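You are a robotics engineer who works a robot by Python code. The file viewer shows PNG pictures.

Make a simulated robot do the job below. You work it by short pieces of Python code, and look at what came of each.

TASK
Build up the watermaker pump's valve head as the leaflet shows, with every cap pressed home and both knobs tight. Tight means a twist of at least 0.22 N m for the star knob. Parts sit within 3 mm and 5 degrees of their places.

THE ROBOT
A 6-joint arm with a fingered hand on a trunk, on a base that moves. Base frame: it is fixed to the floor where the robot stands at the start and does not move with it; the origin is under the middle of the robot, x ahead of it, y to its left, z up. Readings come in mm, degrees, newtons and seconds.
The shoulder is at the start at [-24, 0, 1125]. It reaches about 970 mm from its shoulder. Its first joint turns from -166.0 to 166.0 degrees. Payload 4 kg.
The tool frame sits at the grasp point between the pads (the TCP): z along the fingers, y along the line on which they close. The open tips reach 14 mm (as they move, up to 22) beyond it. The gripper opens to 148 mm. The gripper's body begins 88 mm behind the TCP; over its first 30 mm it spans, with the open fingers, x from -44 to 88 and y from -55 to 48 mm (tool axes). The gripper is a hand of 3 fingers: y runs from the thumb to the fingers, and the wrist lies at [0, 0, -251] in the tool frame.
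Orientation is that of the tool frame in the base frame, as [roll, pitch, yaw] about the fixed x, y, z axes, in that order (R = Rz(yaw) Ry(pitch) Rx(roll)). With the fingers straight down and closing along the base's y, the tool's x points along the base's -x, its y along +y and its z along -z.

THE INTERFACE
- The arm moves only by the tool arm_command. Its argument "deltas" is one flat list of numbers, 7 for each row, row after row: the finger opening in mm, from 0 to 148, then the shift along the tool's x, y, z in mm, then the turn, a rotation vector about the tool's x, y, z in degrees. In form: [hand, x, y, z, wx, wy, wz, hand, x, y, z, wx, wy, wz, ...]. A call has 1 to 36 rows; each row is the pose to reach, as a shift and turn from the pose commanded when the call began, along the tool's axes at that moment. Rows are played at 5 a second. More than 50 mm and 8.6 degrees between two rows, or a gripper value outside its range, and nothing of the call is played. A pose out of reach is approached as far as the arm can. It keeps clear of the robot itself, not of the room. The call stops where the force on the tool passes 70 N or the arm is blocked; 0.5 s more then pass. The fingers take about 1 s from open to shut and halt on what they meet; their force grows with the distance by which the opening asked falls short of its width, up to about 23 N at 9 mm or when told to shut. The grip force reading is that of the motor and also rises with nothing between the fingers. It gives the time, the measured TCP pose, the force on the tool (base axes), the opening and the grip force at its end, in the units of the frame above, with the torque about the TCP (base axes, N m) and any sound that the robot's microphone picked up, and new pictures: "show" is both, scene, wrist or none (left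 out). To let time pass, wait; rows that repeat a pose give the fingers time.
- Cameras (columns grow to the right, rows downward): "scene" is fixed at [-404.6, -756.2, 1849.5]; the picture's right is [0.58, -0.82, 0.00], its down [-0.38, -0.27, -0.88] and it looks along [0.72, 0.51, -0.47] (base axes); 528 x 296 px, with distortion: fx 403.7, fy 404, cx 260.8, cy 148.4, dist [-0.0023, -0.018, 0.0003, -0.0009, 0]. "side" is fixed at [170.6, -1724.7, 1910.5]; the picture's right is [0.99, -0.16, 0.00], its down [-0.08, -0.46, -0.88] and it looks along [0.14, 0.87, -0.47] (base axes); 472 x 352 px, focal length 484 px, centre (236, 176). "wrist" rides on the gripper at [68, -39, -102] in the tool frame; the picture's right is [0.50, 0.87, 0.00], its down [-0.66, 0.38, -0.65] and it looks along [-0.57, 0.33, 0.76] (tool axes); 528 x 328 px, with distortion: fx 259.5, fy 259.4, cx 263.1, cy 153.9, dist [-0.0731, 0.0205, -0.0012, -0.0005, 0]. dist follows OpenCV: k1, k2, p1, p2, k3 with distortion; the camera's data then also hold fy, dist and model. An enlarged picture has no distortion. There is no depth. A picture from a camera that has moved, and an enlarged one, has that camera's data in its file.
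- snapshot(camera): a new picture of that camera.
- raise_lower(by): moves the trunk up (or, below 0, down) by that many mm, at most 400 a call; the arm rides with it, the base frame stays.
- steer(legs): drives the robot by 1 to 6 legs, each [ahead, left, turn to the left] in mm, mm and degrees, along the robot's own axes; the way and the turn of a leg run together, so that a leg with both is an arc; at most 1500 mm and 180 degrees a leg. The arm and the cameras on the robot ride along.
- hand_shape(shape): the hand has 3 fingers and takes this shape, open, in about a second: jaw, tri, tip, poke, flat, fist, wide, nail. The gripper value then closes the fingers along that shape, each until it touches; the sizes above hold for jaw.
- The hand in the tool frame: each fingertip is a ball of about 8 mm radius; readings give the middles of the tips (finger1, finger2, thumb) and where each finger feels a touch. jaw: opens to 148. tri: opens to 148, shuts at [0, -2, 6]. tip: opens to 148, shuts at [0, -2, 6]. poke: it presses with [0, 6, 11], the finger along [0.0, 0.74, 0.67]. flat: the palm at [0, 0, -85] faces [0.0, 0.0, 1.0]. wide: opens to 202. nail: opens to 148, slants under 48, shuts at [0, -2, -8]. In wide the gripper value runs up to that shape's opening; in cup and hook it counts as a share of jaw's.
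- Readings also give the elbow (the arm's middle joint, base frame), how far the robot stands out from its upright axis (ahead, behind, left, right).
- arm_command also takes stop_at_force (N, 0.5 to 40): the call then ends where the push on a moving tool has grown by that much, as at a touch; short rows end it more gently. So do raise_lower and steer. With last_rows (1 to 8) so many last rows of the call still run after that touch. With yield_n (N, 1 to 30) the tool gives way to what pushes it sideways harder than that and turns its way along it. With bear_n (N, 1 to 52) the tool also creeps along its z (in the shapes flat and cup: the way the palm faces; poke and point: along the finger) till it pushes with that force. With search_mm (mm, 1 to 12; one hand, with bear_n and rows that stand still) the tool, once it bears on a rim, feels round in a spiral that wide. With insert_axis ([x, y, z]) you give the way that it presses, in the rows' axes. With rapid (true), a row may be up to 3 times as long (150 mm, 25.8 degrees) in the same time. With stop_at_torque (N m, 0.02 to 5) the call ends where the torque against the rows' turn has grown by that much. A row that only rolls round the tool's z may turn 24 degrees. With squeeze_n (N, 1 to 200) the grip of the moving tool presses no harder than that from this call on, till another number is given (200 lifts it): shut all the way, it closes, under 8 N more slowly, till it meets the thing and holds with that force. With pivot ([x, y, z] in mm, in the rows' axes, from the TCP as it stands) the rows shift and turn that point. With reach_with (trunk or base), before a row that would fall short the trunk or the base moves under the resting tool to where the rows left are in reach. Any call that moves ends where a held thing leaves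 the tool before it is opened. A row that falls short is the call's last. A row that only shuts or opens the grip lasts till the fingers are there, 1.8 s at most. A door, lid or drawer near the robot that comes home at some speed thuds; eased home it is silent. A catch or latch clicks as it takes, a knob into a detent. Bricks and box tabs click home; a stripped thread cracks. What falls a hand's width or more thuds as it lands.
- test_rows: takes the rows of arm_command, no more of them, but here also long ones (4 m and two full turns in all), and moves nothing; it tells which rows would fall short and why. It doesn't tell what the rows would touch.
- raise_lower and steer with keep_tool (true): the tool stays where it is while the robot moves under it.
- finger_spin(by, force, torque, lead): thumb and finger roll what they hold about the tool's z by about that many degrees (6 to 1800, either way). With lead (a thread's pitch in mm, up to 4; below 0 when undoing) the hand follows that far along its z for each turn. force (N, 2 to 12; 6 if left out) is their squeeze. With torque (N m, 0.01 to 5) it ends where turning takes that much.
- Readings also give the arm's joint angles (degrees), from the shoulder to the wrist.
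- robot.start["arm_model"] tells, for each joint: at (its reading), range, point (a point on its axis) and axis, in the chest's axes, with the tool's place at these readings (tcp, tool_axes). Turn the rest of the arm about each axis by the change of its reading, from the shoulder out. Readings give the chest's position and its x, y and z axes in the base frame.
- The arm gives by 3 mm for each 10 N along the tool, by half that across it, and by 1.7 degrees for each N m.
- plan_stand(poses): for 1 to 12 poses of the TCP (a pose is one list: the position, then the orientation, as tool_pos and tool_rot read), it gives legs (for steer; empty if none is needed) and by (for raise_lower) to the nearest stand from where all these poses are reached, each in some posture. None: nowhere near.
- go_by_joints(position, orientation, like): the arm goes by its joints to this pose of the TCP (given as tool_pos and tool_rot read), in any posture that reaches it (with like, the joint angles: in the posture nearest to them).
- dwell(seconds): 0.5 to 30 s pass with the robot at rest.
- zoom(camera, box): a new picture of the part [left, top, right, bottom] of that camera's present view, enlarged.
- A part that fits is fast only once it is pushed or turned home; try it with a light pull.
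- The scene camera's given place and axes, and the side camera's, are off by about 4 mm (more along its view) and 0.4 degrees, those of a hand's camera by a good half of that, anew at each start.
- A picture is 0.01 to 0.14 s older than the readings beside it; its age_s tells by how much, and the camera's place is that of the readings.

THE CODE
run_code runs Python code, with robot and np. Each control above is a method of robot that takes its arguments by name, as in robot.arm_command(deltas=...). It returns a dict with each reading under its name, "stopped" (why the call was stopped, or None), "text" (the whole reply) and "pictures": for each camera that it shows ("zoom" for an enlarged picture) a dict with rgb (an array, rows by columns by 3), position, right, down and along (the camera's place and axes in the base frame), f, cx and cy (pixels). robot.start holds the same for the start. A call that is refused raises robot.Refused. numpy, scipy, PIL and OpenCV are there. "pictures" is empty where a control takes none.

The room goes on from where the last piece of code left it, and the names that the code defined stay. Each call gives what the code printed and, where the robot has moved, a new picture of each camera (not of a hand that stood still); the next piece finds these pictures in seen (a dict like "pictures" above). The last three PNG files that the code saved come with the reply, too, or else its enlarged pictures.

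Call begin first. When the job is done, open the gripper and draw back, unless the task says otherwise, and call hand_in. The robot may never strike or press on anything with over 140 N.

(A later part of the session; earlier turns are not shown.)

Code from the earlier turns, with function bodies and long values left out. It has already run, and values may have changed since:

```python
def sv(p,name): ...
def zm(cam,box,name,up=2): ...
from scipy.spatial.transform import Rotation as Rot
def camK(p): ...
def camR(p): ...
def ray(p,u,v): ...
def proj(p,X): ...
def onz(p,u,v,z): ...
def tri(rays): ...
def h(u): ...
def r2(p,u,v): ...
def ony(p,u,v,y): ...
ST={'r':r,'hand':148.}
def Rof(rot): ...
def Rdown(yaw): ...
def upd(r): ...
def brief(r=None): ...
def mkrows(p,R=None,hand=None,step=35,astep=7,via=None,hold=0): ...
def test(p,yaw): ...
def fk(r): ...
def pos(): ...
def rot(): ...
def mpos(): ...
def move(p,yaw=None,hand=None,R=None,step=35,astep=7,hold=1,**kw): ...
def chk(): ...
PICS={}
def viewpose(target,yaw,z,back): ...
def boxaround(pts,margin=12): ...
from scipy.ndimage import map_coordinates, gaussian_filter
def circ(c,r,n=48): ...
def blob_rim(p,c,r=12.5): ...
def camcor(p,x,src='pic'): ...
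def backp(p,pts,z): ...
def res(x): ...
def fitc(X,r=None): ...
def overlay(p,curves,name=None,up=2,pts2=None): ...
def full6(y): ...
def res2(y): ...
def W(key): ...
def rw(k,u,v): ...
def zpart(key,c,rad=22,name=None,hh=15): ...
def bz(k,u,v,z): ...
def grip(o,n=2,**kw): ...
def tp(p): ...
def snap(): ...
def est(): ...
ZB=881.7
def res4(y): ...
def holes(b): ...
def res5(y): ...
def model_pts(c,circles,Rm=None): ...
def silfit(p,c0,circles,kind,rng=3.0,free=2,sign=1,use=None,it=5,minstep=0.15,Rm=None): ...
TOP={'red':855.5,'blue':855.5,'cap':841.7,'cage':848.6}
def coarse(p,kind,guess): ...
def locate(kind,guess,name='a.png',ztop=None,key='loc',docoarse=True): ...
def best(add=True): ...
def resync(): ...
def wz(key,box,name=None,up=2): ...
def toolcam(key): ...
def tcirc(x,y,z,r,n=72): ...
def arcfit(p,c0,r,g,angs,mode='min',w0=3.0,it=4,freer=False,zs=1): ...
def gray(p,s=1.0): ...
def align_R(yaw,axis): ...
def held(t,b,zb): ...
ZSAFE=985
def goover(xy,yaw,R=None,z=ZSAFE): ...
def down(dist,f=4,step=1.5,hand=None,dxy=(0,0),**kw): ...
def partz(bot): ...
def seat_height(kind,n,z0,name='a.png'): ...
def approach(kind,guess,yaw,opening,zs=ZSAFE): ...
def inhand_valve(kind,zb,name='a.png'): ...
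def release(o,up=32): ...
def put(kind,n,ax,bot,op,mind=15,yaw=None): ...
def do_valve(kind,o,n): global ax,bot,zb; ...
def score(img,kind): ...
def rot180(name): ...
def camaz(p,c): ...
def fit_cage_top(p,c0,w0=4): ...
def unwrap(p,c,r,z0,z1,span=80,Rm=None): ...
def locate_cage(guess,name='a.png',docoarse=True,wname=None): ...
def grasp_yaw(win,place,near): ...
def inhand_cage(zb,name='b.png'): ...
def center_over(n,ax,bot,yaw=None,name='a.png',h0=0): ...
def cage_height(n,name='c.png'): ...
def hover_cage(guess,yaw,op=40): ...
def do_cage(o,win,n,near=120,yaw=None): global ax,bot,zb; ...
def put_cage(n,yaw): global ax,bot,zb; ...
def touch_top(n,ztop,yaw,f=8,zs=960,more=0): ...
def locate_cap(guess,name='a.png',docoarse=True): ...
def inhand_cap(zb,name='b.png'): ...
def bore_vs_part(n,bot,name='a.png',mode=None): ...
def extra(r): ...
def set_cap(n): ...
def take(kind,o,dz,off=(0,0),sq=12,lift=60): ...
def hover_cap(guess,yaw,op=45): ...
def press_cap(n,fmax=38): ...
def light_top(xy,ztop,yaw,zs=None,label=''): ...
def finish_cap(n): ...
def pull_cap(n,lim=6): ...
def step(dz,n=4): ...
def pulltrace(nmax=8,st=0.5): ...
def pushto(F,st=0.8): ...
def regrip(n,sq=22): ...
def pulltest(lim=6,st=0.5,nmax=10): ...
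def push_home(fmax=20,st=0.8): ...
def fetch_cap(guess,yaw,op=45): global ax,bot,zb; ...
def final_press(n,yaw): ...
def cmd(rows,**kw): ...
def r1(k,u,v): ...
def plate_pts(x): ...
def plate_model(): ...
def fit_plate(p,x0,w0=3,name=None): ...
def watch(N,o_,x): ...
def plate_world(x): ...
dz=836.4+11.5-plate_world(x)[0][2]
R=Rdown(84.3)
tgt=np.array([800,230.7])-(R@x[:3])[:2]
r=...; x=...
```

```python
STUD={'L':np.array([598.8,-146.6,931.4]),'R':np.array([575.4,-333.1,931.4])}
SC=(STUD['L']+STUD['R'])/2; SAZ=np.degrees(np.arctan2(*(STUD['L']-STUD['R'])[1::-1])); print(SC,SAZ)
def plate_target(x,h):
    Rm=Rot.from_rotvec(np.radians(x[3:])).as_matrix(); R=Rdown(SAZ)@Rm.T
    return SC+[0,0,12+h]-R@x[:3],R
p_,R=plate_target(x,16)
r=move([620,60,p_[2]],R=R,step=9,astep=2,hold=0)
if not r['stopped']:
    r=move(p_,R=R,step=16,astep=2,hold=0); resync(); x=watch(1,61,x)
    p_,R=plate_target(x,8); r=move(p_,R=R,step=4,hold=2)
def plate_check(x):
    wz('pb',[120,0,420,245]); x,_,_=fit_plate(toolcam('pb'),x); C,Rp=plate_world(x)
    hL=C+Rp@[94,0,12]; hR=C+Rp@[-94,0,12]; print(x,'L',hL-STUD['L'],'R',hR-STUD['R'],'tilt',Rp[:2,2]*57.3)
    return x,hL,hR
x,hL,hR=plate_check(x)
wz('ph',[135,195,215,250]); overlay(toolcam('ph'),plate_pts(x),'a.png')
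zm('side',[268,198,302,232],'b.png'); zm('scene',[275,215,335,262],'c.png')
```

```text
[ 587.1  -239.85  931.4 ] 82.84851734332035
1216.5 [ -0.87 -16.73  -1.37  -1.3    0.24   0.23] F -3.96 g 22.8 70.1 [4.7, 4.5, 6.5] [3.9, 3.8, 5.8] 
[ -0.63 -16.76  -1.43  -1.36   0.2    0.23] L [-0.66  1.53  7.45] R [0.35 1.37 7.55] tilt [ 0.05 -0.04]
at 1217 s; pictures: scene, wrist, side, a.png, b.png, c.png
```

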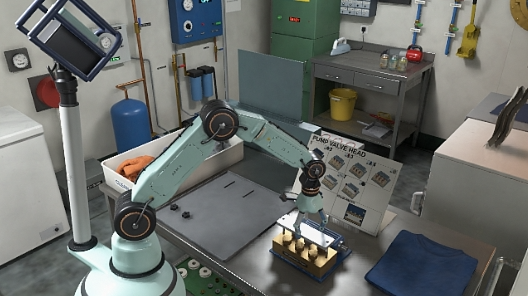

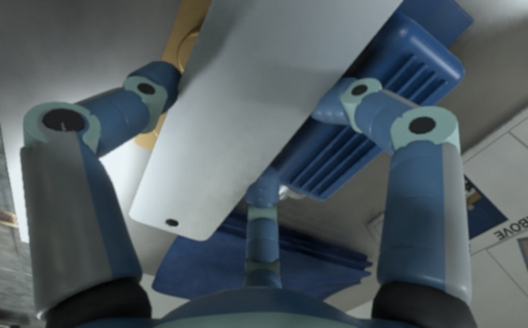

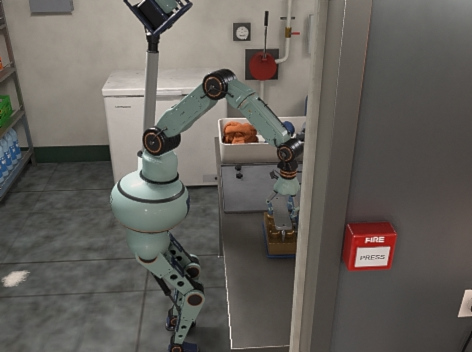

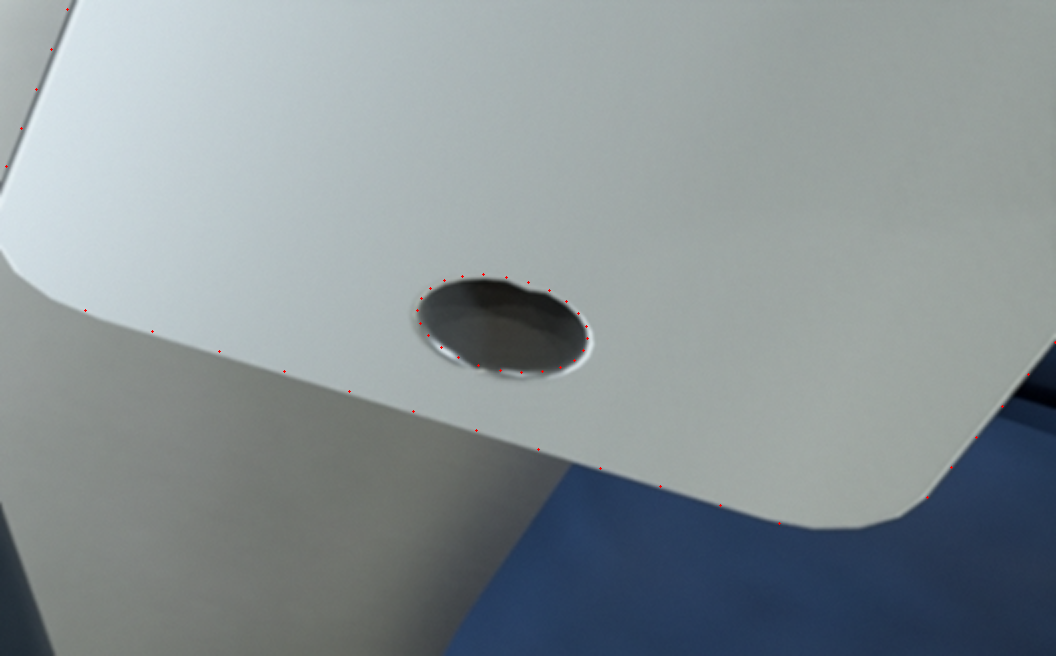

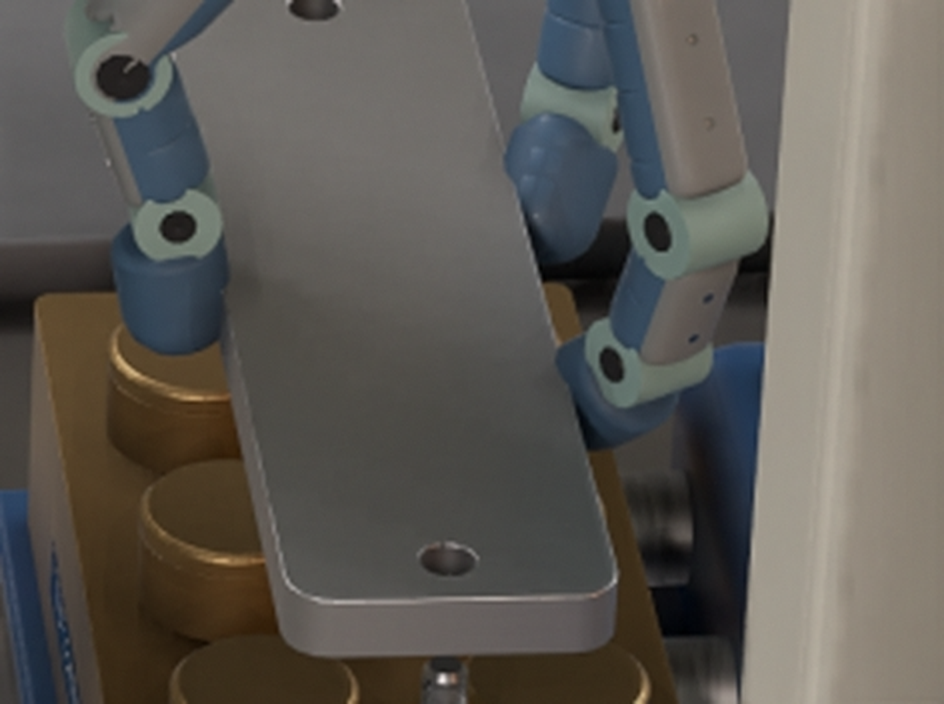

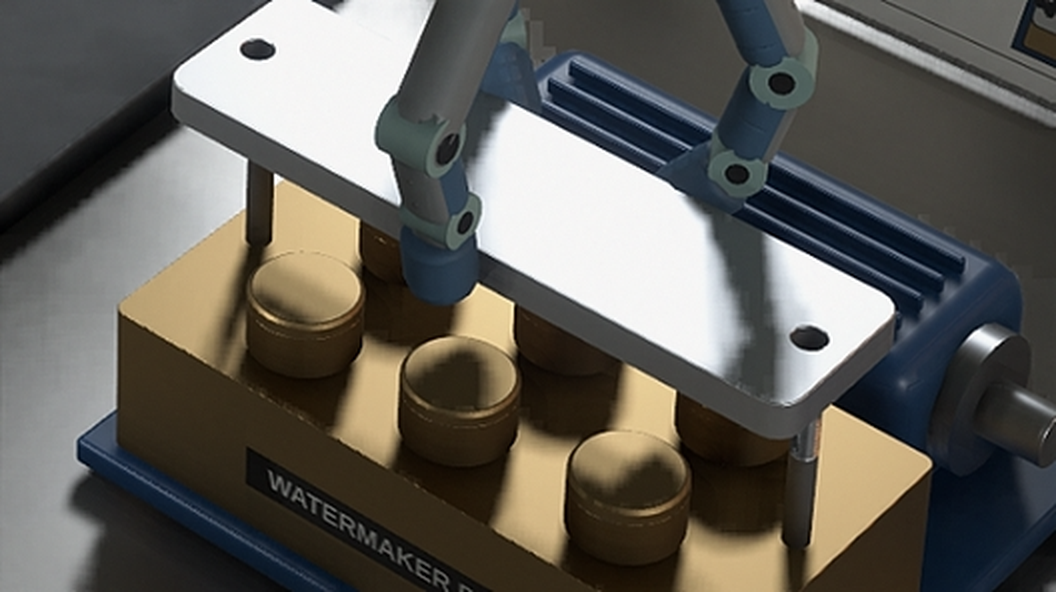

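```python
def plate_fix(hL,hR,h,g=0.9):
    eL,eR=STUD['L']-hL,STUD['R']-hR; m=(eL+eR)/2; u=np.array([np.cos(np.radians(SAZ)),np.sin(np.radians(SAZ))])
    da=np.cross(np.r_[u,0],eL-eR)[2]/188
    move(pos()+[g*m[0],g*m[1],m[2]+h],R=Rot.from_rotvec([0,0,da*g]).as_matrix()@rot(),step=4,hold=2)
plate_fix(hL,hR,3.5); x,hL,hR=plate_check(x)
if max(np.linalg.norm((hL-STUD['L'])[:2]),np.linalg.norm((hR-STUD['R'])[:2]))>0.9:
    plate_fix(hL,hR,2.5,0.7); x,hL,hR=plate_check(x)
r=down(36,4,step=1.5); brief(); x,hL,hR=plate_check(x); print('gap to caps',(hL[2]+hR[2])/2-ZB-19.4)
zm('scene',[275,215,335,262],'c.png')
```

```text
[ -0.72 -16.74  -1.51  -1.15   0.3    0.2 ] L [ 0.7  -0.5   4.81] R [ 0.37 -0.5   4.47] tilt [-0.08  0.12]
t 1223.7 pos [602.5, -243.0, 914.0] rot [-178.6, 0.2, 83.0] F [-2.5, 1.5, -2.1] M [-0.01, 0.03, 0.03] open 66.1 grip 14.9 stopped stopped in row 24: the force on the tool changed by as much as was asked; the commanded pose now lies on the row's line, as far along as the tool got {'touch': [[20.5, 14.2, 3.0], [-21.2, 15.5, 2.7], [0.0, -44.0, 6.4]], "joints allow a turn about the tool's z of": [200.0, -130.0], 'stopped in row 24': "the force on the tool changed by as much as was asked; the commanded pose now lies on the row's line, as far along as the tool got"}
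[ -0.52 -14.24  -0.49  -0.56   0.63   0.08] L [  1.27  -0.47 -27.81] R [  1.28  -0.5  -29.17] tilt [-0.78  0.52]
gap to caps 1.812439368708489
at 1224 s; pictures: scene, wrist, side, c.png
```

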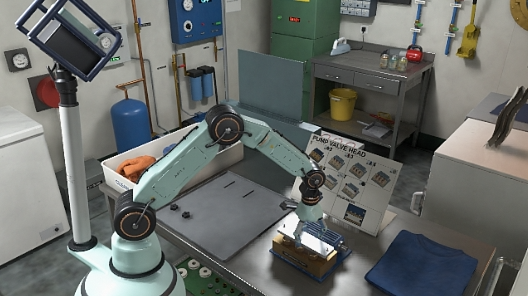

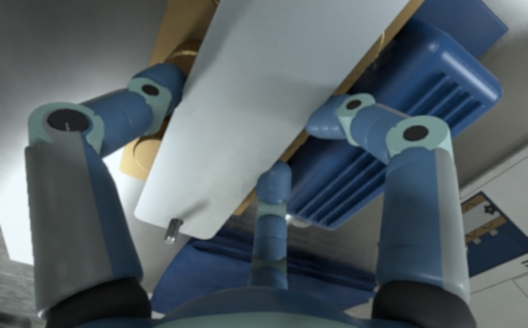

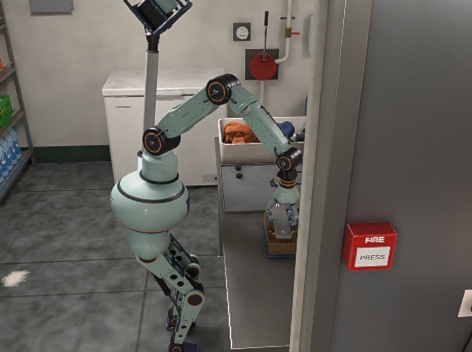

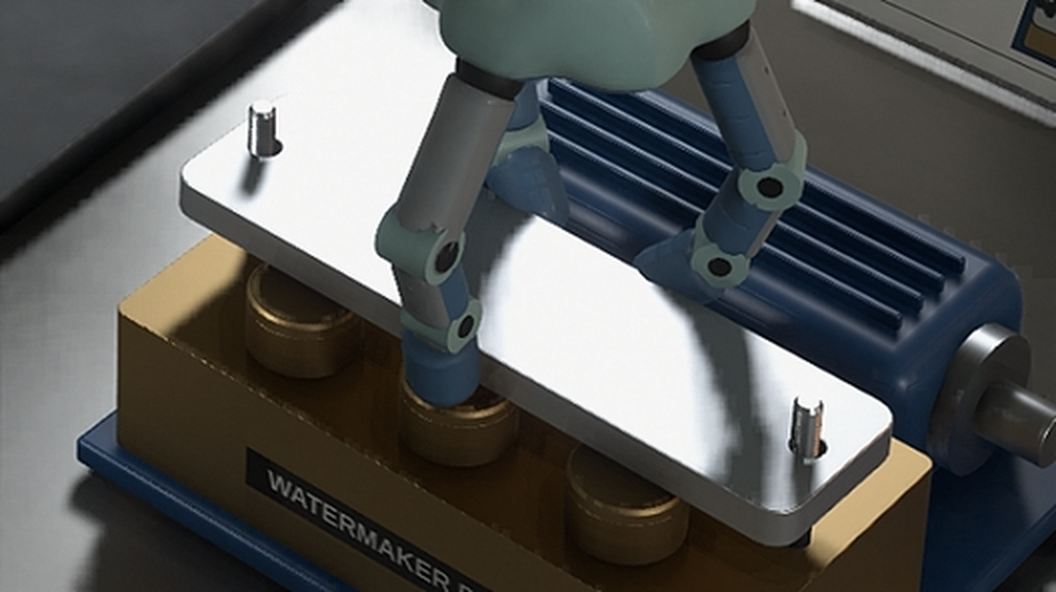

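```python
move(pos()+[-1.0,0.3,1.0],hold=2); brief()
for o_ in (72,80,88): r=grip(o_,n=3); print(o_,r['mean force'],r.get('touch'))
move(pos()+[0,0,14],step=4,hold=1); brief(); move(pos()+[0,0,40]); resync()
zm('scene',[275,215,335,262],'c.png'); zm('side',[268,205,302,238],'b.png')
```

```text
t 1224.4 pos [601.4, -240.5, 913.6] rot [-178.7, 0.2, 83.0] F [-2.4, -0.2, -4.8] M [0.0, -0.06, 0.02] open 66.2 grip 13.3 stopped None {'mean force': [-1.36, 0.51, -3.94], 'touch': [[21.2, 14.9, 3.5], [-21.9, 14.7, 3.3], [0.2, -43.0, 6.4]], "joints allow a turn about the tool's z of": [200.0, -130.0]}
72 [-0.72, 0.14, -1.18] None
80 [-0.12, -0.09, 0.1] [[43.1, 20.4, 13.8], [-43.5, 20.6, 14.8], [0.3, -43.1, 5.8]]
88 [0.3, -2.7, 1.98] [[51.0, 23.9, 14.7], None, None]
t 1229.7 pos [601.3, -242.4, 928.3] rot [-178.7, 0.3, 83.0] F [-0.6, 0.4, -0.5] M [-0.02, 0.02, 0.03] open 88.6 grip 0.1 stopped None {"joints allow a turn about the tool's z of": [200.0, -130.0]}
at 1231 s; pictures: scene, wrist, side, c.png, b.png
```

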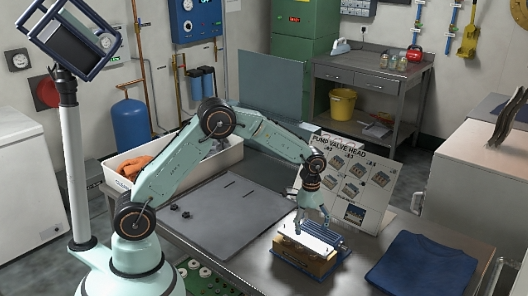

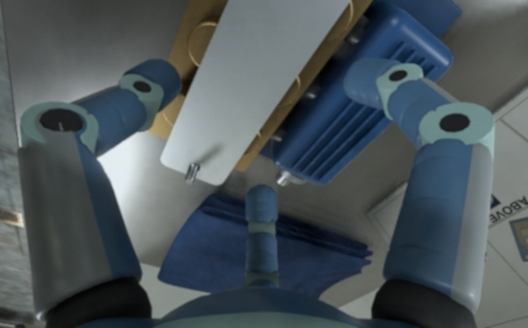

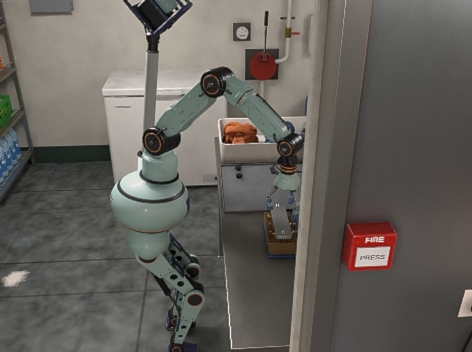

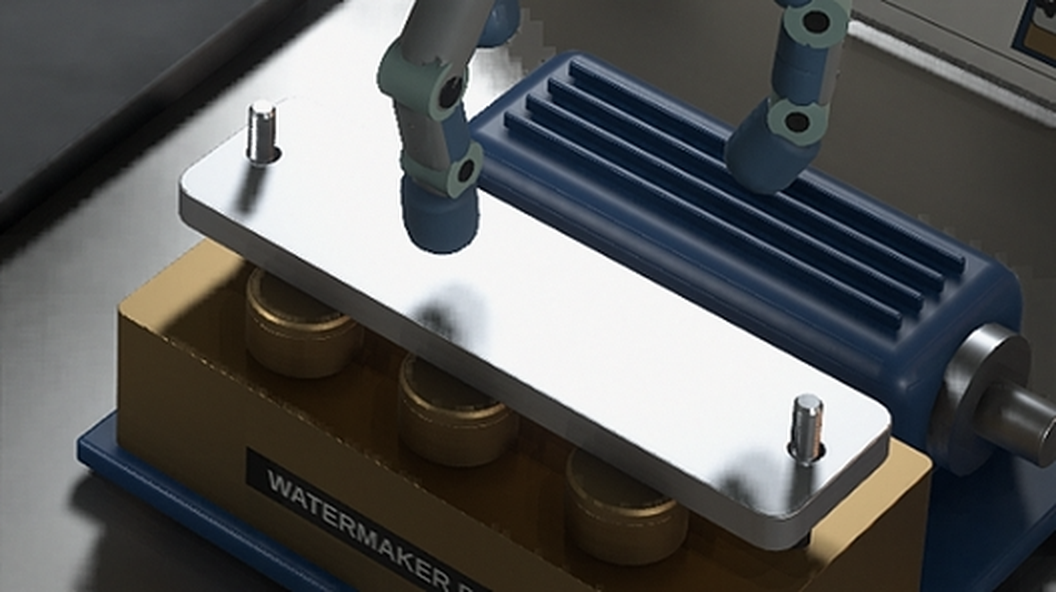

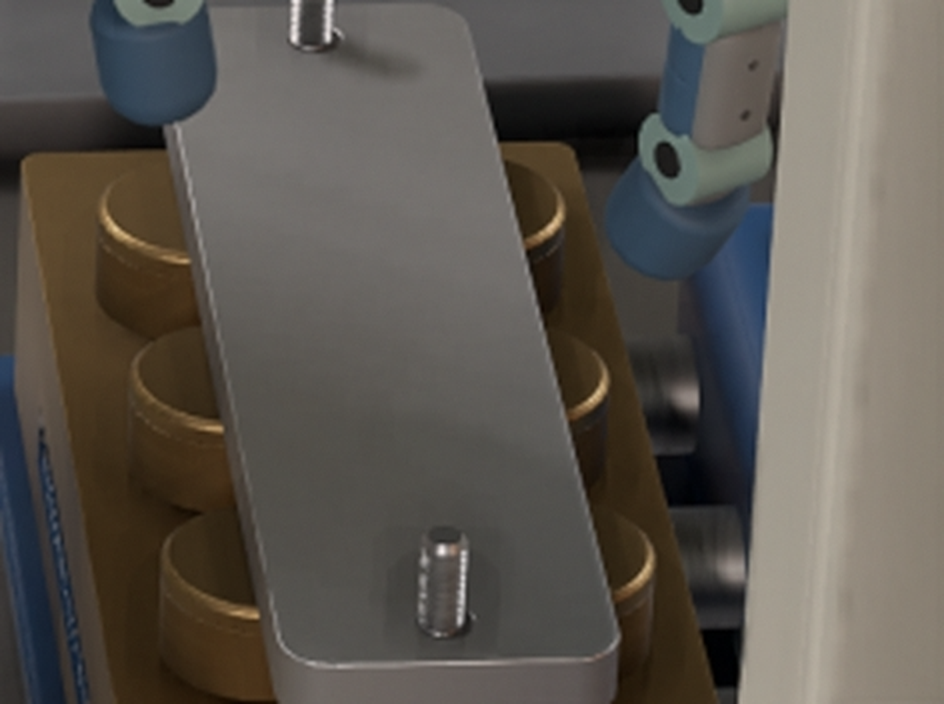

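```python
move([*pos()[:2],ZSAFE],hold=0); grip(60,n=1); goover([517,279],120); resync(); move([517,279,905],120,hold=2)
zpart('kn',np.array([517,279,833.]),rad=24,hh=11,name='a.png')
move([560,279,890],143,hold=2); move([545,330,900],60,hold=2); zpart('kn2',np.array([517,279,833.]),rad=24,hh=11,name='b.png')
move([545,279,940],100); zm('side',[228,160,252,184],'c.png')
```

```text
at 1245 s; pictures: scene, wrist, side, a.png, b.png, c.png
```

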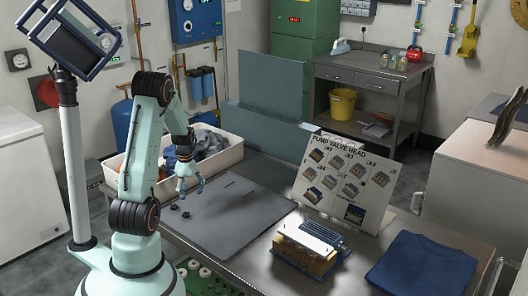

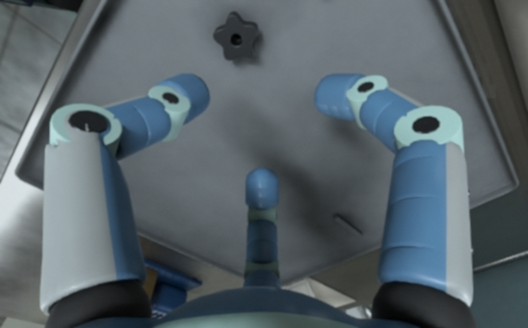

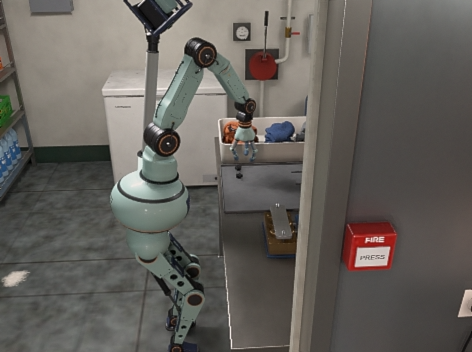

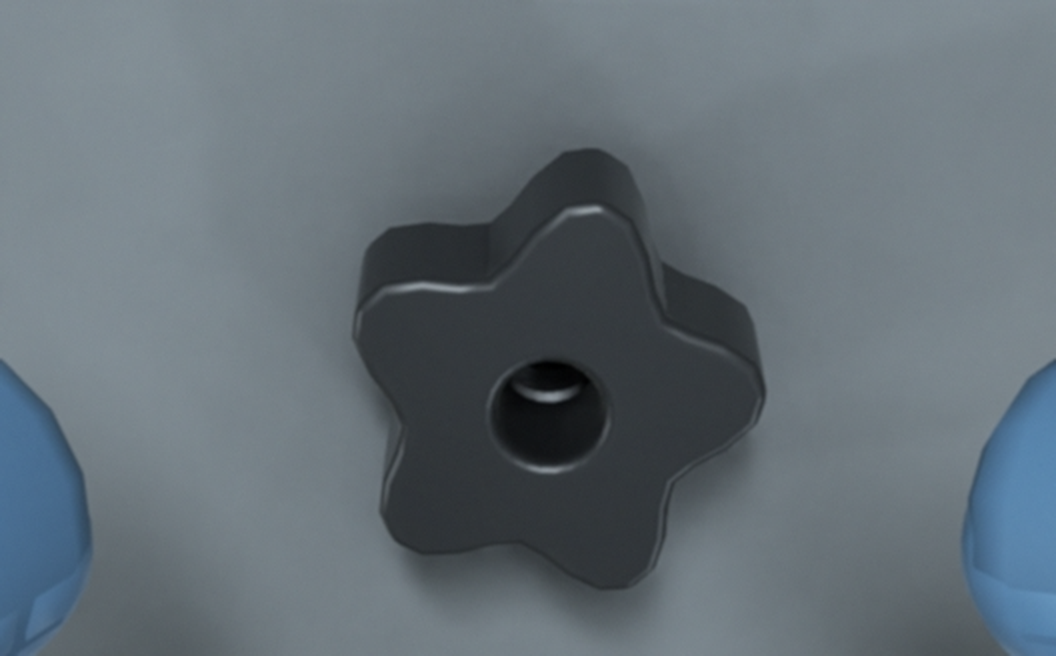

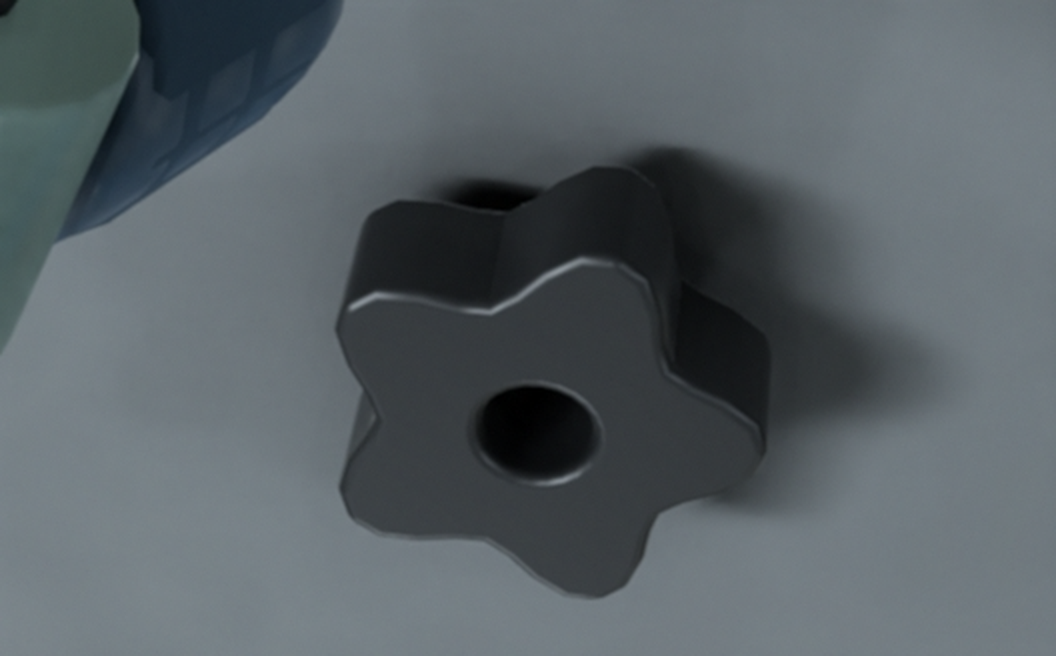

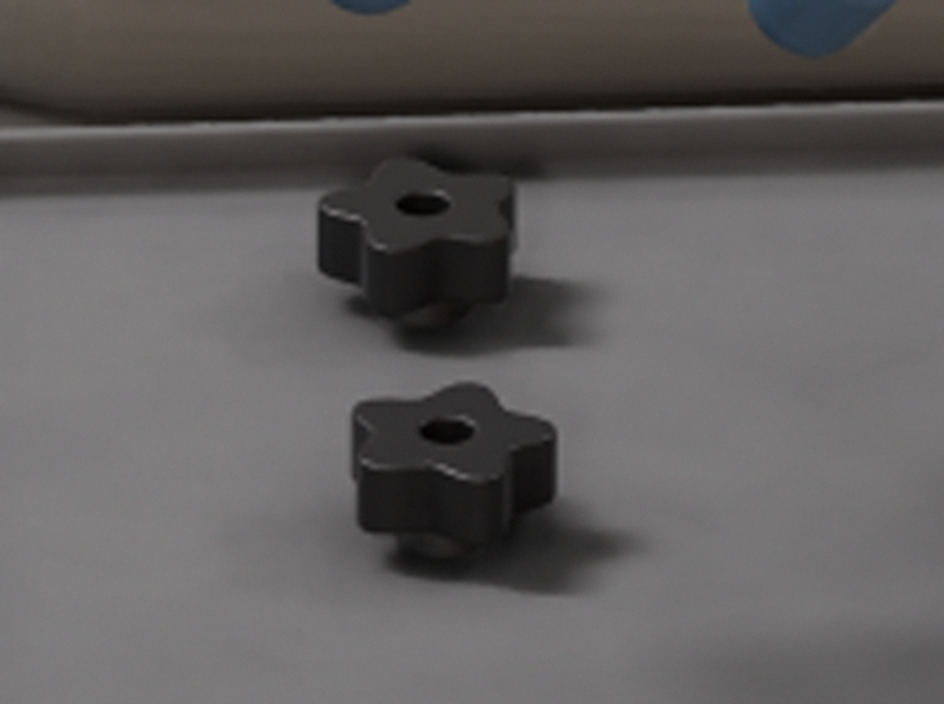

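```python
K1=tri([rw('kn',549,414),rw('kn2',537,433)]); print(K1)
grip(14,n=2); kxy=K1[0][:2]; move([*kxy,880],120); resync(); grip(4,n=1)
kz=light_top(kxy,845,120,label='knob')+ZB; print(kz)
move(pos()+[0,0,30])
for z in (K1[0][2],kz):
    c=bz('kn',549,414,z); print(z,c)
    for uv in [(592,205),(764,400),(628,588),(400,545),(358,308),(493,283),(666,320),(673,482),(524,543),(401,425),(486,414),(612,414)]:
        d=bz('kn',*uv,z)-c; print('   %.1f @ %.1f'%(np.linalg.norm(d),np.degrees(np.arctan2(d[1],d[0]))),end='')
    print()
```

```text
(array([518.54, 279.94, 845.07]), [0.07, 0.07])
knob top [-38.02 -38.02] tips [5.4, 6.1, 6.4] 3.0 F [0.2, -0.37, 2.42]
843.6794972340352
845.0671101735438 [518.49 279.99 845.07]
   17.3 @ 139.6   17.4 @ 64.2   17.4 @ -6.6   17.3 @ -76.4   17.4 @ -150.5   11.7 @ 172.2   12.1 @ 101.0   11.9 @ 29.8   11.9 @ -39.8   12.1 @ -115.3   5.1 @ -119.8   5.1 @ 60.2
843.6794972340352 [519.08 279.67 843.68]
   17.4 @ 139.6   17.5 @ 64.2   17.5 @ -6.6   17.4 @ -76.4   17.6 @ -150.5   11.8 @ 172.2   12.2 @ 101.0   12.0 @ 29.8   12.0 @ -39.8   12.2 @ -115.3   5.1 @ -119.8   5.1 @ 60.2
at 1256 s; pictures: scene, wrist, side
```

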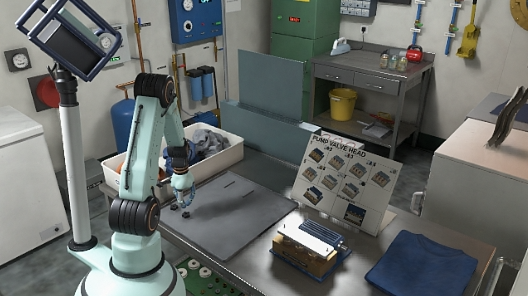

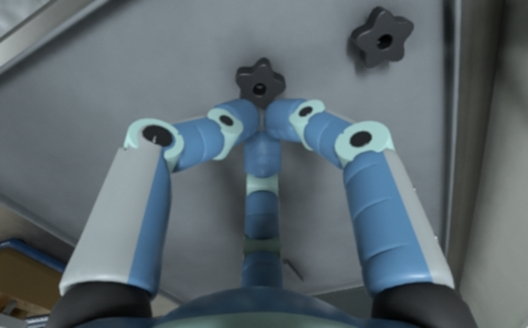

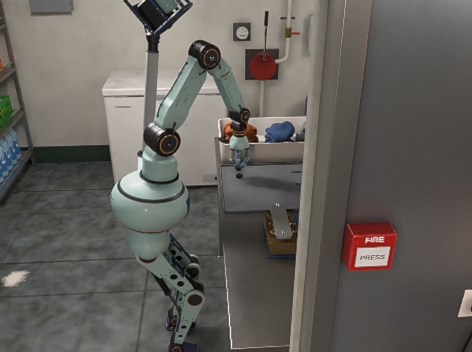

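```python
TOP['knob']=844.4
def star_r(a):  # a: degrees from a lobe tip
    a=np.abs((np.asarray(a)+36)%72-36); return np.interp(a,[0,5,10,15,20,25,30,36],[17.5,17.3,16.7,15.7,14.5,13.5,12.7,12.0])
def star(c,ph,n=180):
    a=np.arange(n)*360/n; r=star_r(a-ph); return np.c_[c[0]+r*np.cos(np.radians(a)),c[1]+r*np.sin(np.radians(a)),np.full(n,c[2])]
def knob_hole(p,c0,w0=4):
    g=np.log(gray(p,1.0)+3); c=np.array(c0,float); bs=None
    ri,ro=circ([0,0,0],3.6,12),circ([0,0,0],6.5,12)
    for dx in np.arange(-w0,w0+.1,0.5):
        for dy in np.arange(-w0,w0+.1,0.5):
            f=lambda X:map_coordinates(g,proj(p,X+c+[dx,dy,0])[:,::-1].T,order=1,mode='nearest')
            s=np.mean(f(ro))-np.mean(f(ri))-np.std(f(ro))
            if bs is None or s>bs[0]: bs=(s,dx,dy)
    c+=[bs[1],bs[2],0]
    return arcfit(p,c,4.7,g,np.arange(0,360,6),'rise',1.2,it=3,freer=True)
def locate_knob(guess,ph,name='a.png',z=None):
    c=np.array([guess[0],guess[1],TOP['knob'] if z is None else z]); zpart('loc',c-[0,0,6],rad=23,hh=9); p=W('loc'); f=knob_hole(p,c); c=f['c']; T,_=tp(PICS['loc'])
    if name: overlay(p,[circ(c,f['r']),star(c,ph)],name,up=1,pts2=proj(p,f['X']))
    print('knob',c,'rel',c-T,'r %.2f res %.2f'%(f['r'],f['res'])); return c,c-T
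def inhand_knob(zb,name='b.png'):
    wz('g2',[205,75,323,190]); p=toolcam('g2'); f=knob_hole(p,[0,0,zb-20],5)
    if name: overlay(p,[circ(f['c'],f['r']),star(f['c'],-54)],name,up=1,pts2=proj(p,f['X']))
    print('hole in hand',f['c'],'r %.2f res %.2f'%(f['r'],f['res'])); return f['c']
move([*kxy,TOP['knob']+32],84,hold=0); grip(46,n=2); o=locate_knob(kxy,138)
zb=take('knob',o,0.0,(0,0),sq=12)
if zb: kh=inhand_knob(zb); print(ST['r']['fingertips'])
```

```text
knob [518.99 279.68 844.4 ] rel [ -0.05  -0.52 -31.27] r 4.47 res 0.08
t 1263.1 pos [518.4, 277.9, 843.8] rot [179.9, 0.4, 83.8] F [0.0, -0.2, -0.1] M [0.02, 0.01, 0.02] open 28.5 grip 10.7 stopped None {'mean force': [-0.01, -0.06, 0.1], 'touch': [[15.8, 7.8, 5.3], [-14.7, 6.2, 6.2], [-1.5, -16.2, 5.9]], "joints allow a turn about the tool's z of": [130.0, -210.0]}
zg 844.5164760655036
hole in hand [ 1.18 -1.76  0.12] r 4.37 res 0.05
[[17.4, 11.9, 5.5], [-17.9, 11.3, 5.1], [0.6, -21.7, 5.9]]
at 1265 s; pictures: scene, wrist, side, a.png, b.png
```

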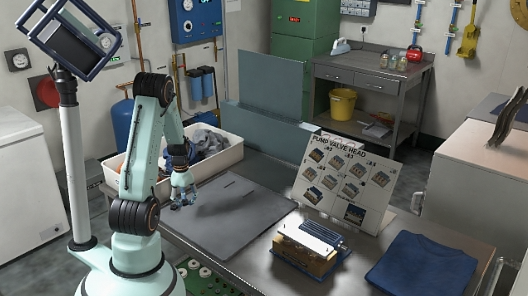

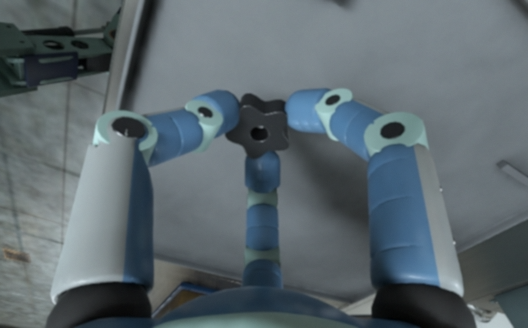

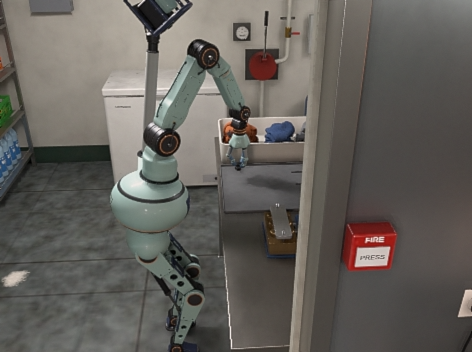

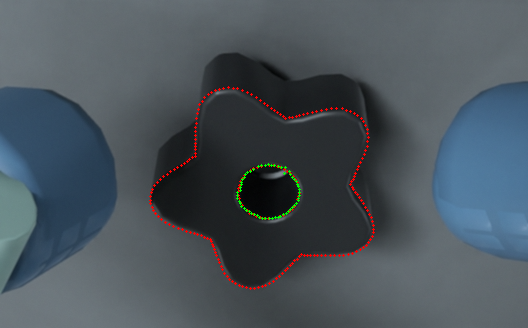

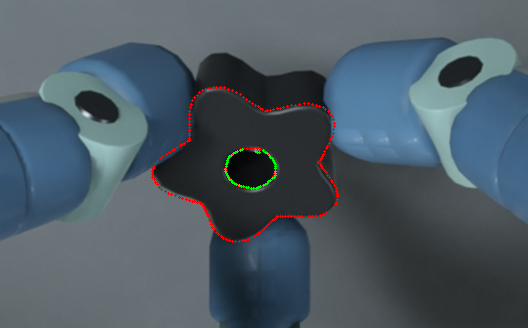

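```python
def knob_over(s,yaw):
    R=Rdown(yaw); kb=np.r_[kh[:2],zb]; S=STUD[s]
    move([*pos()[:2],ZSAFE],hold=0); move([*(S-R@kb)[:2],ZSAFE],(yaw+Rot.from_matrix(rot()).as_euler('xyz',degrees=True)[2]%360)/2)
    move([*(S-R@kb)[:2],ZSAFE],yaw); resync()
    for hh in (12,7,4,2.5):
        e=S+[0,0,hh]-partz(kb) if hh<12 else S+[0,0,hh]-(pos()+R@kb)
        move(pos()+e*[0.85,0.85,1] if hh<12 else pos()+e,yaw,hold=3); e=partz(kb)-S; print(e)
        if hh<=4 and np.linalg.norm(e[:2])<0.45: break
    return kb
kb=knob_over('L',205); brief()
zm('scene',[275,215,305,240],'c.png'); zm('side',[268,193,292,215],'b.png')
```

```text
[ 0.76  0.35 13.56]
[-0.1  -0.    6.29]
[-0.53  0.16  4.25]
[-0.57  0.11  2.04]
t 1276.1 pos [598.4, -144.8, 952.7] rot [-179.8, 0.1, -155.0] F [-0.1, -1.1, 0.0] M [-0.02, 0.01, -0.01] open 28.0 grip 12.1 stopped None {'mean force': [-0.07, 0.07, 0.05], 'touch': [[15.5, 5.4, 5.2], [-16.2, 5.2, 6.8], [-0.9, -17.2, 5.7]], "joints allow a turn about the tool's z of": [320.0, -20.0]}
at 1276 s; pictures: scene, wrist, side, c.png, b.png
```

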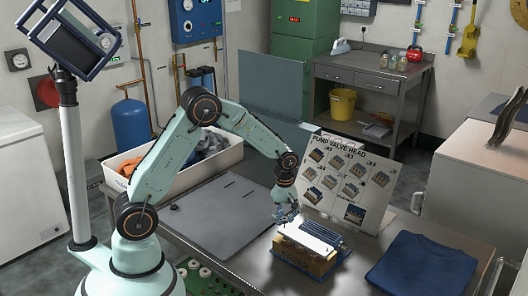

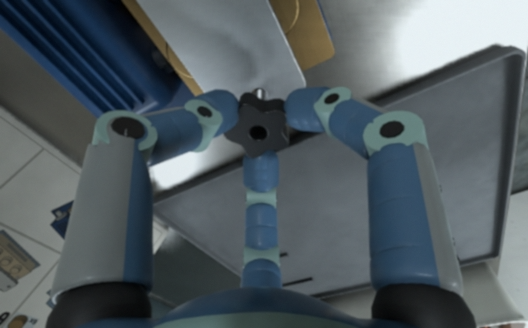

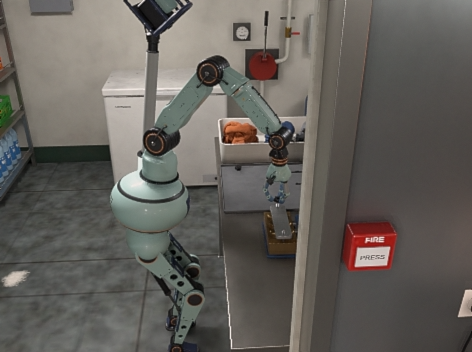

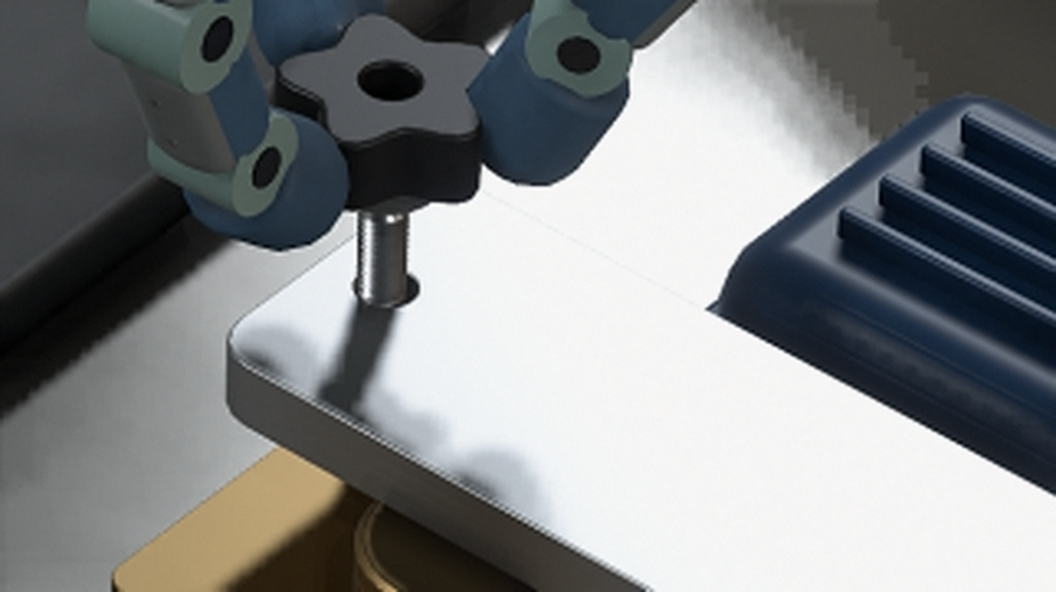

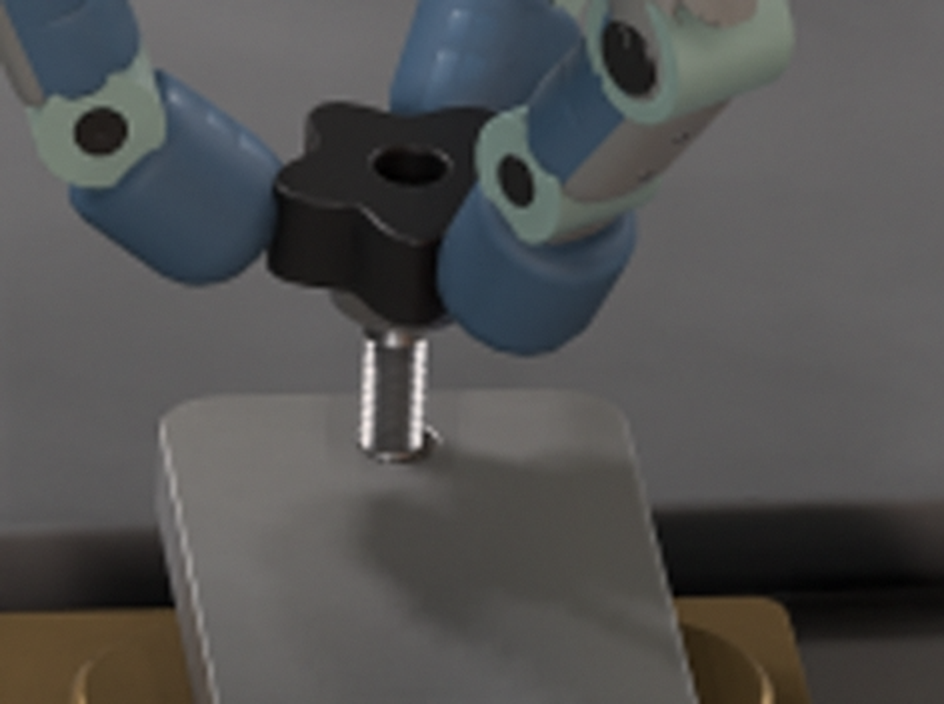

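```python
def tilt_about(kb,dirxy,deg):
    # lean the top towards dirxy by deg, keeping the point kb (tool frame) in place
    d=np.r_[dirxy,0]/np.linalg.norm(dirxy); Q=Rot.from_rotvec(np.cross([0,0,1.],d)*np.radians(deg)).as_matrix()
    B=pos()+rot()@kb; R=Q@rot(); move(B-R@kb,R=R,hold=3)
tilt_about(kb,[-0.9,-0.4],3.0); print(partz(kb)-STUD['L'])
kh2=inhand_knob(zb,'a.png')
zm('scene',[275,215,305,240],'c.png'); zm('side',[268,193,292,215],'b.png')
```

```text
[-1.1  -0.31  1.96]
hole in hand [ 1.29 -2.38  0.12] r 4.36 res 0.11
at 1277 s; pictures: scene, wrist, side, a.png, c.png, b.png
```

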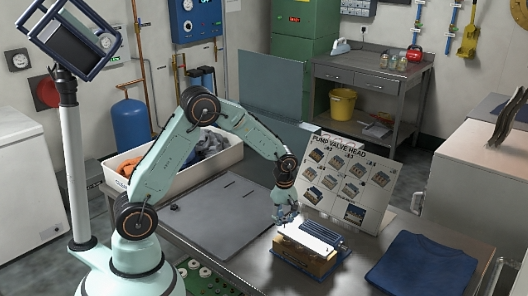

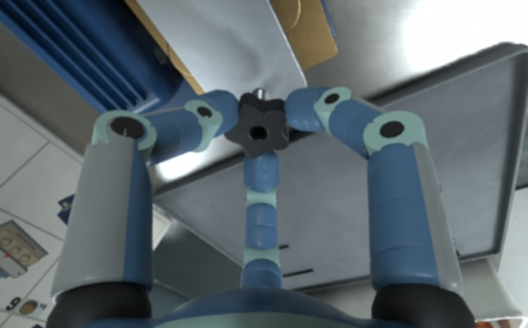

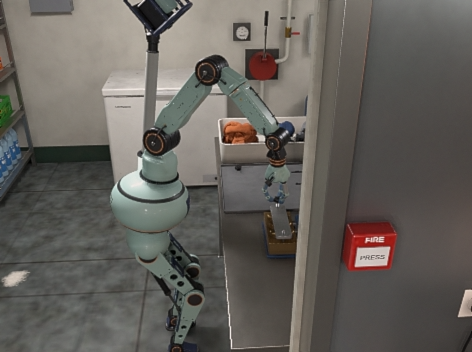

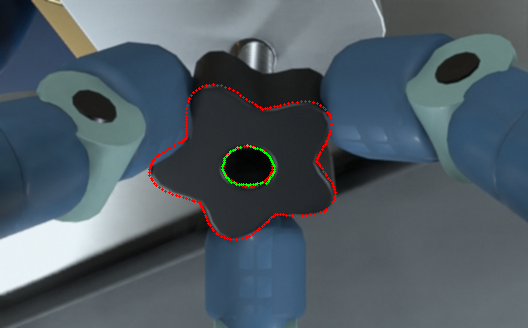

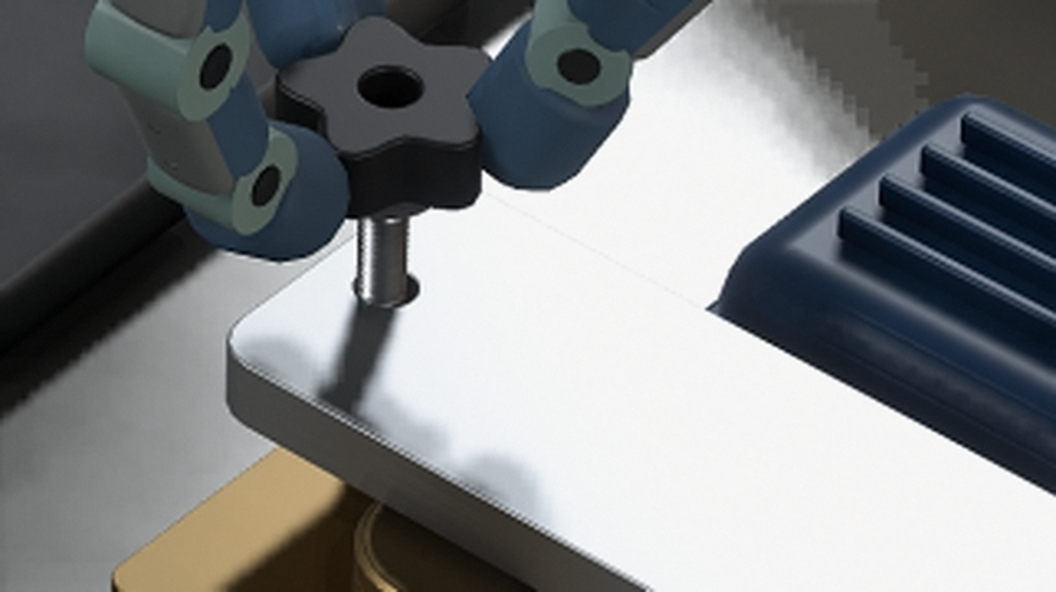

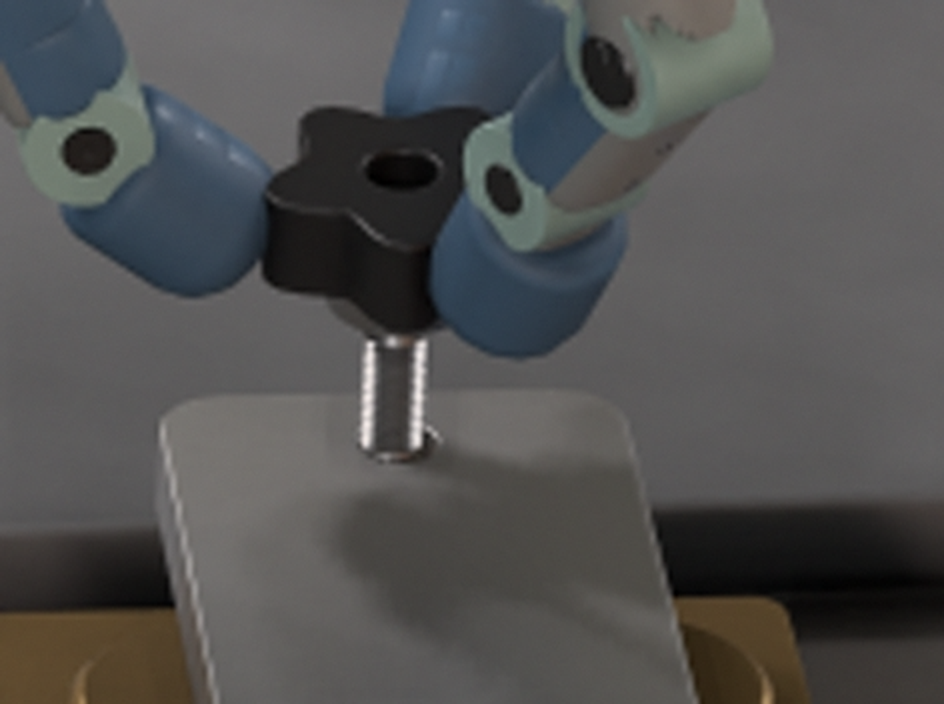

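```python
r=down(22,3,step=1.0); brief(); print('hub bottom rel stud top',partz(kb)-STUD['L'],'over plate',partz(kb)[2]-913.1)
zm('side',[268,193,292,215],'b.png')
```

```text
t 1280.9 pos [596.8, -145.1, 937.2] rot [-179.9, 2.6, -155.1] F [1.3, -0.3, -0.5] M [-0.06, 0.07, -0.01] open 27.9 grip 12.3 stopped stopped in row 17: the force on the tool changed by as much as was asked; the commanded pose now lies on the row's line, as far along as the tool got {'touch': [[15.7, 6.8, 6.4], [-15.0, 6.6, 5.3], [-1.0, -16.0, 4.5]], "joints allow a turn about the tool's z of": [320.0, -10.0], 'stopped in row 17': "the force on the tool changed by as much as was asked; the commanded pose now lies on the row's line, as far along as the tool got"}
hub bottom rel stud top [ -0.72   0.2  -13.26] over plate 5.043563487442157
at 1281 s; pictures: scene, wrist, side, b.png
```

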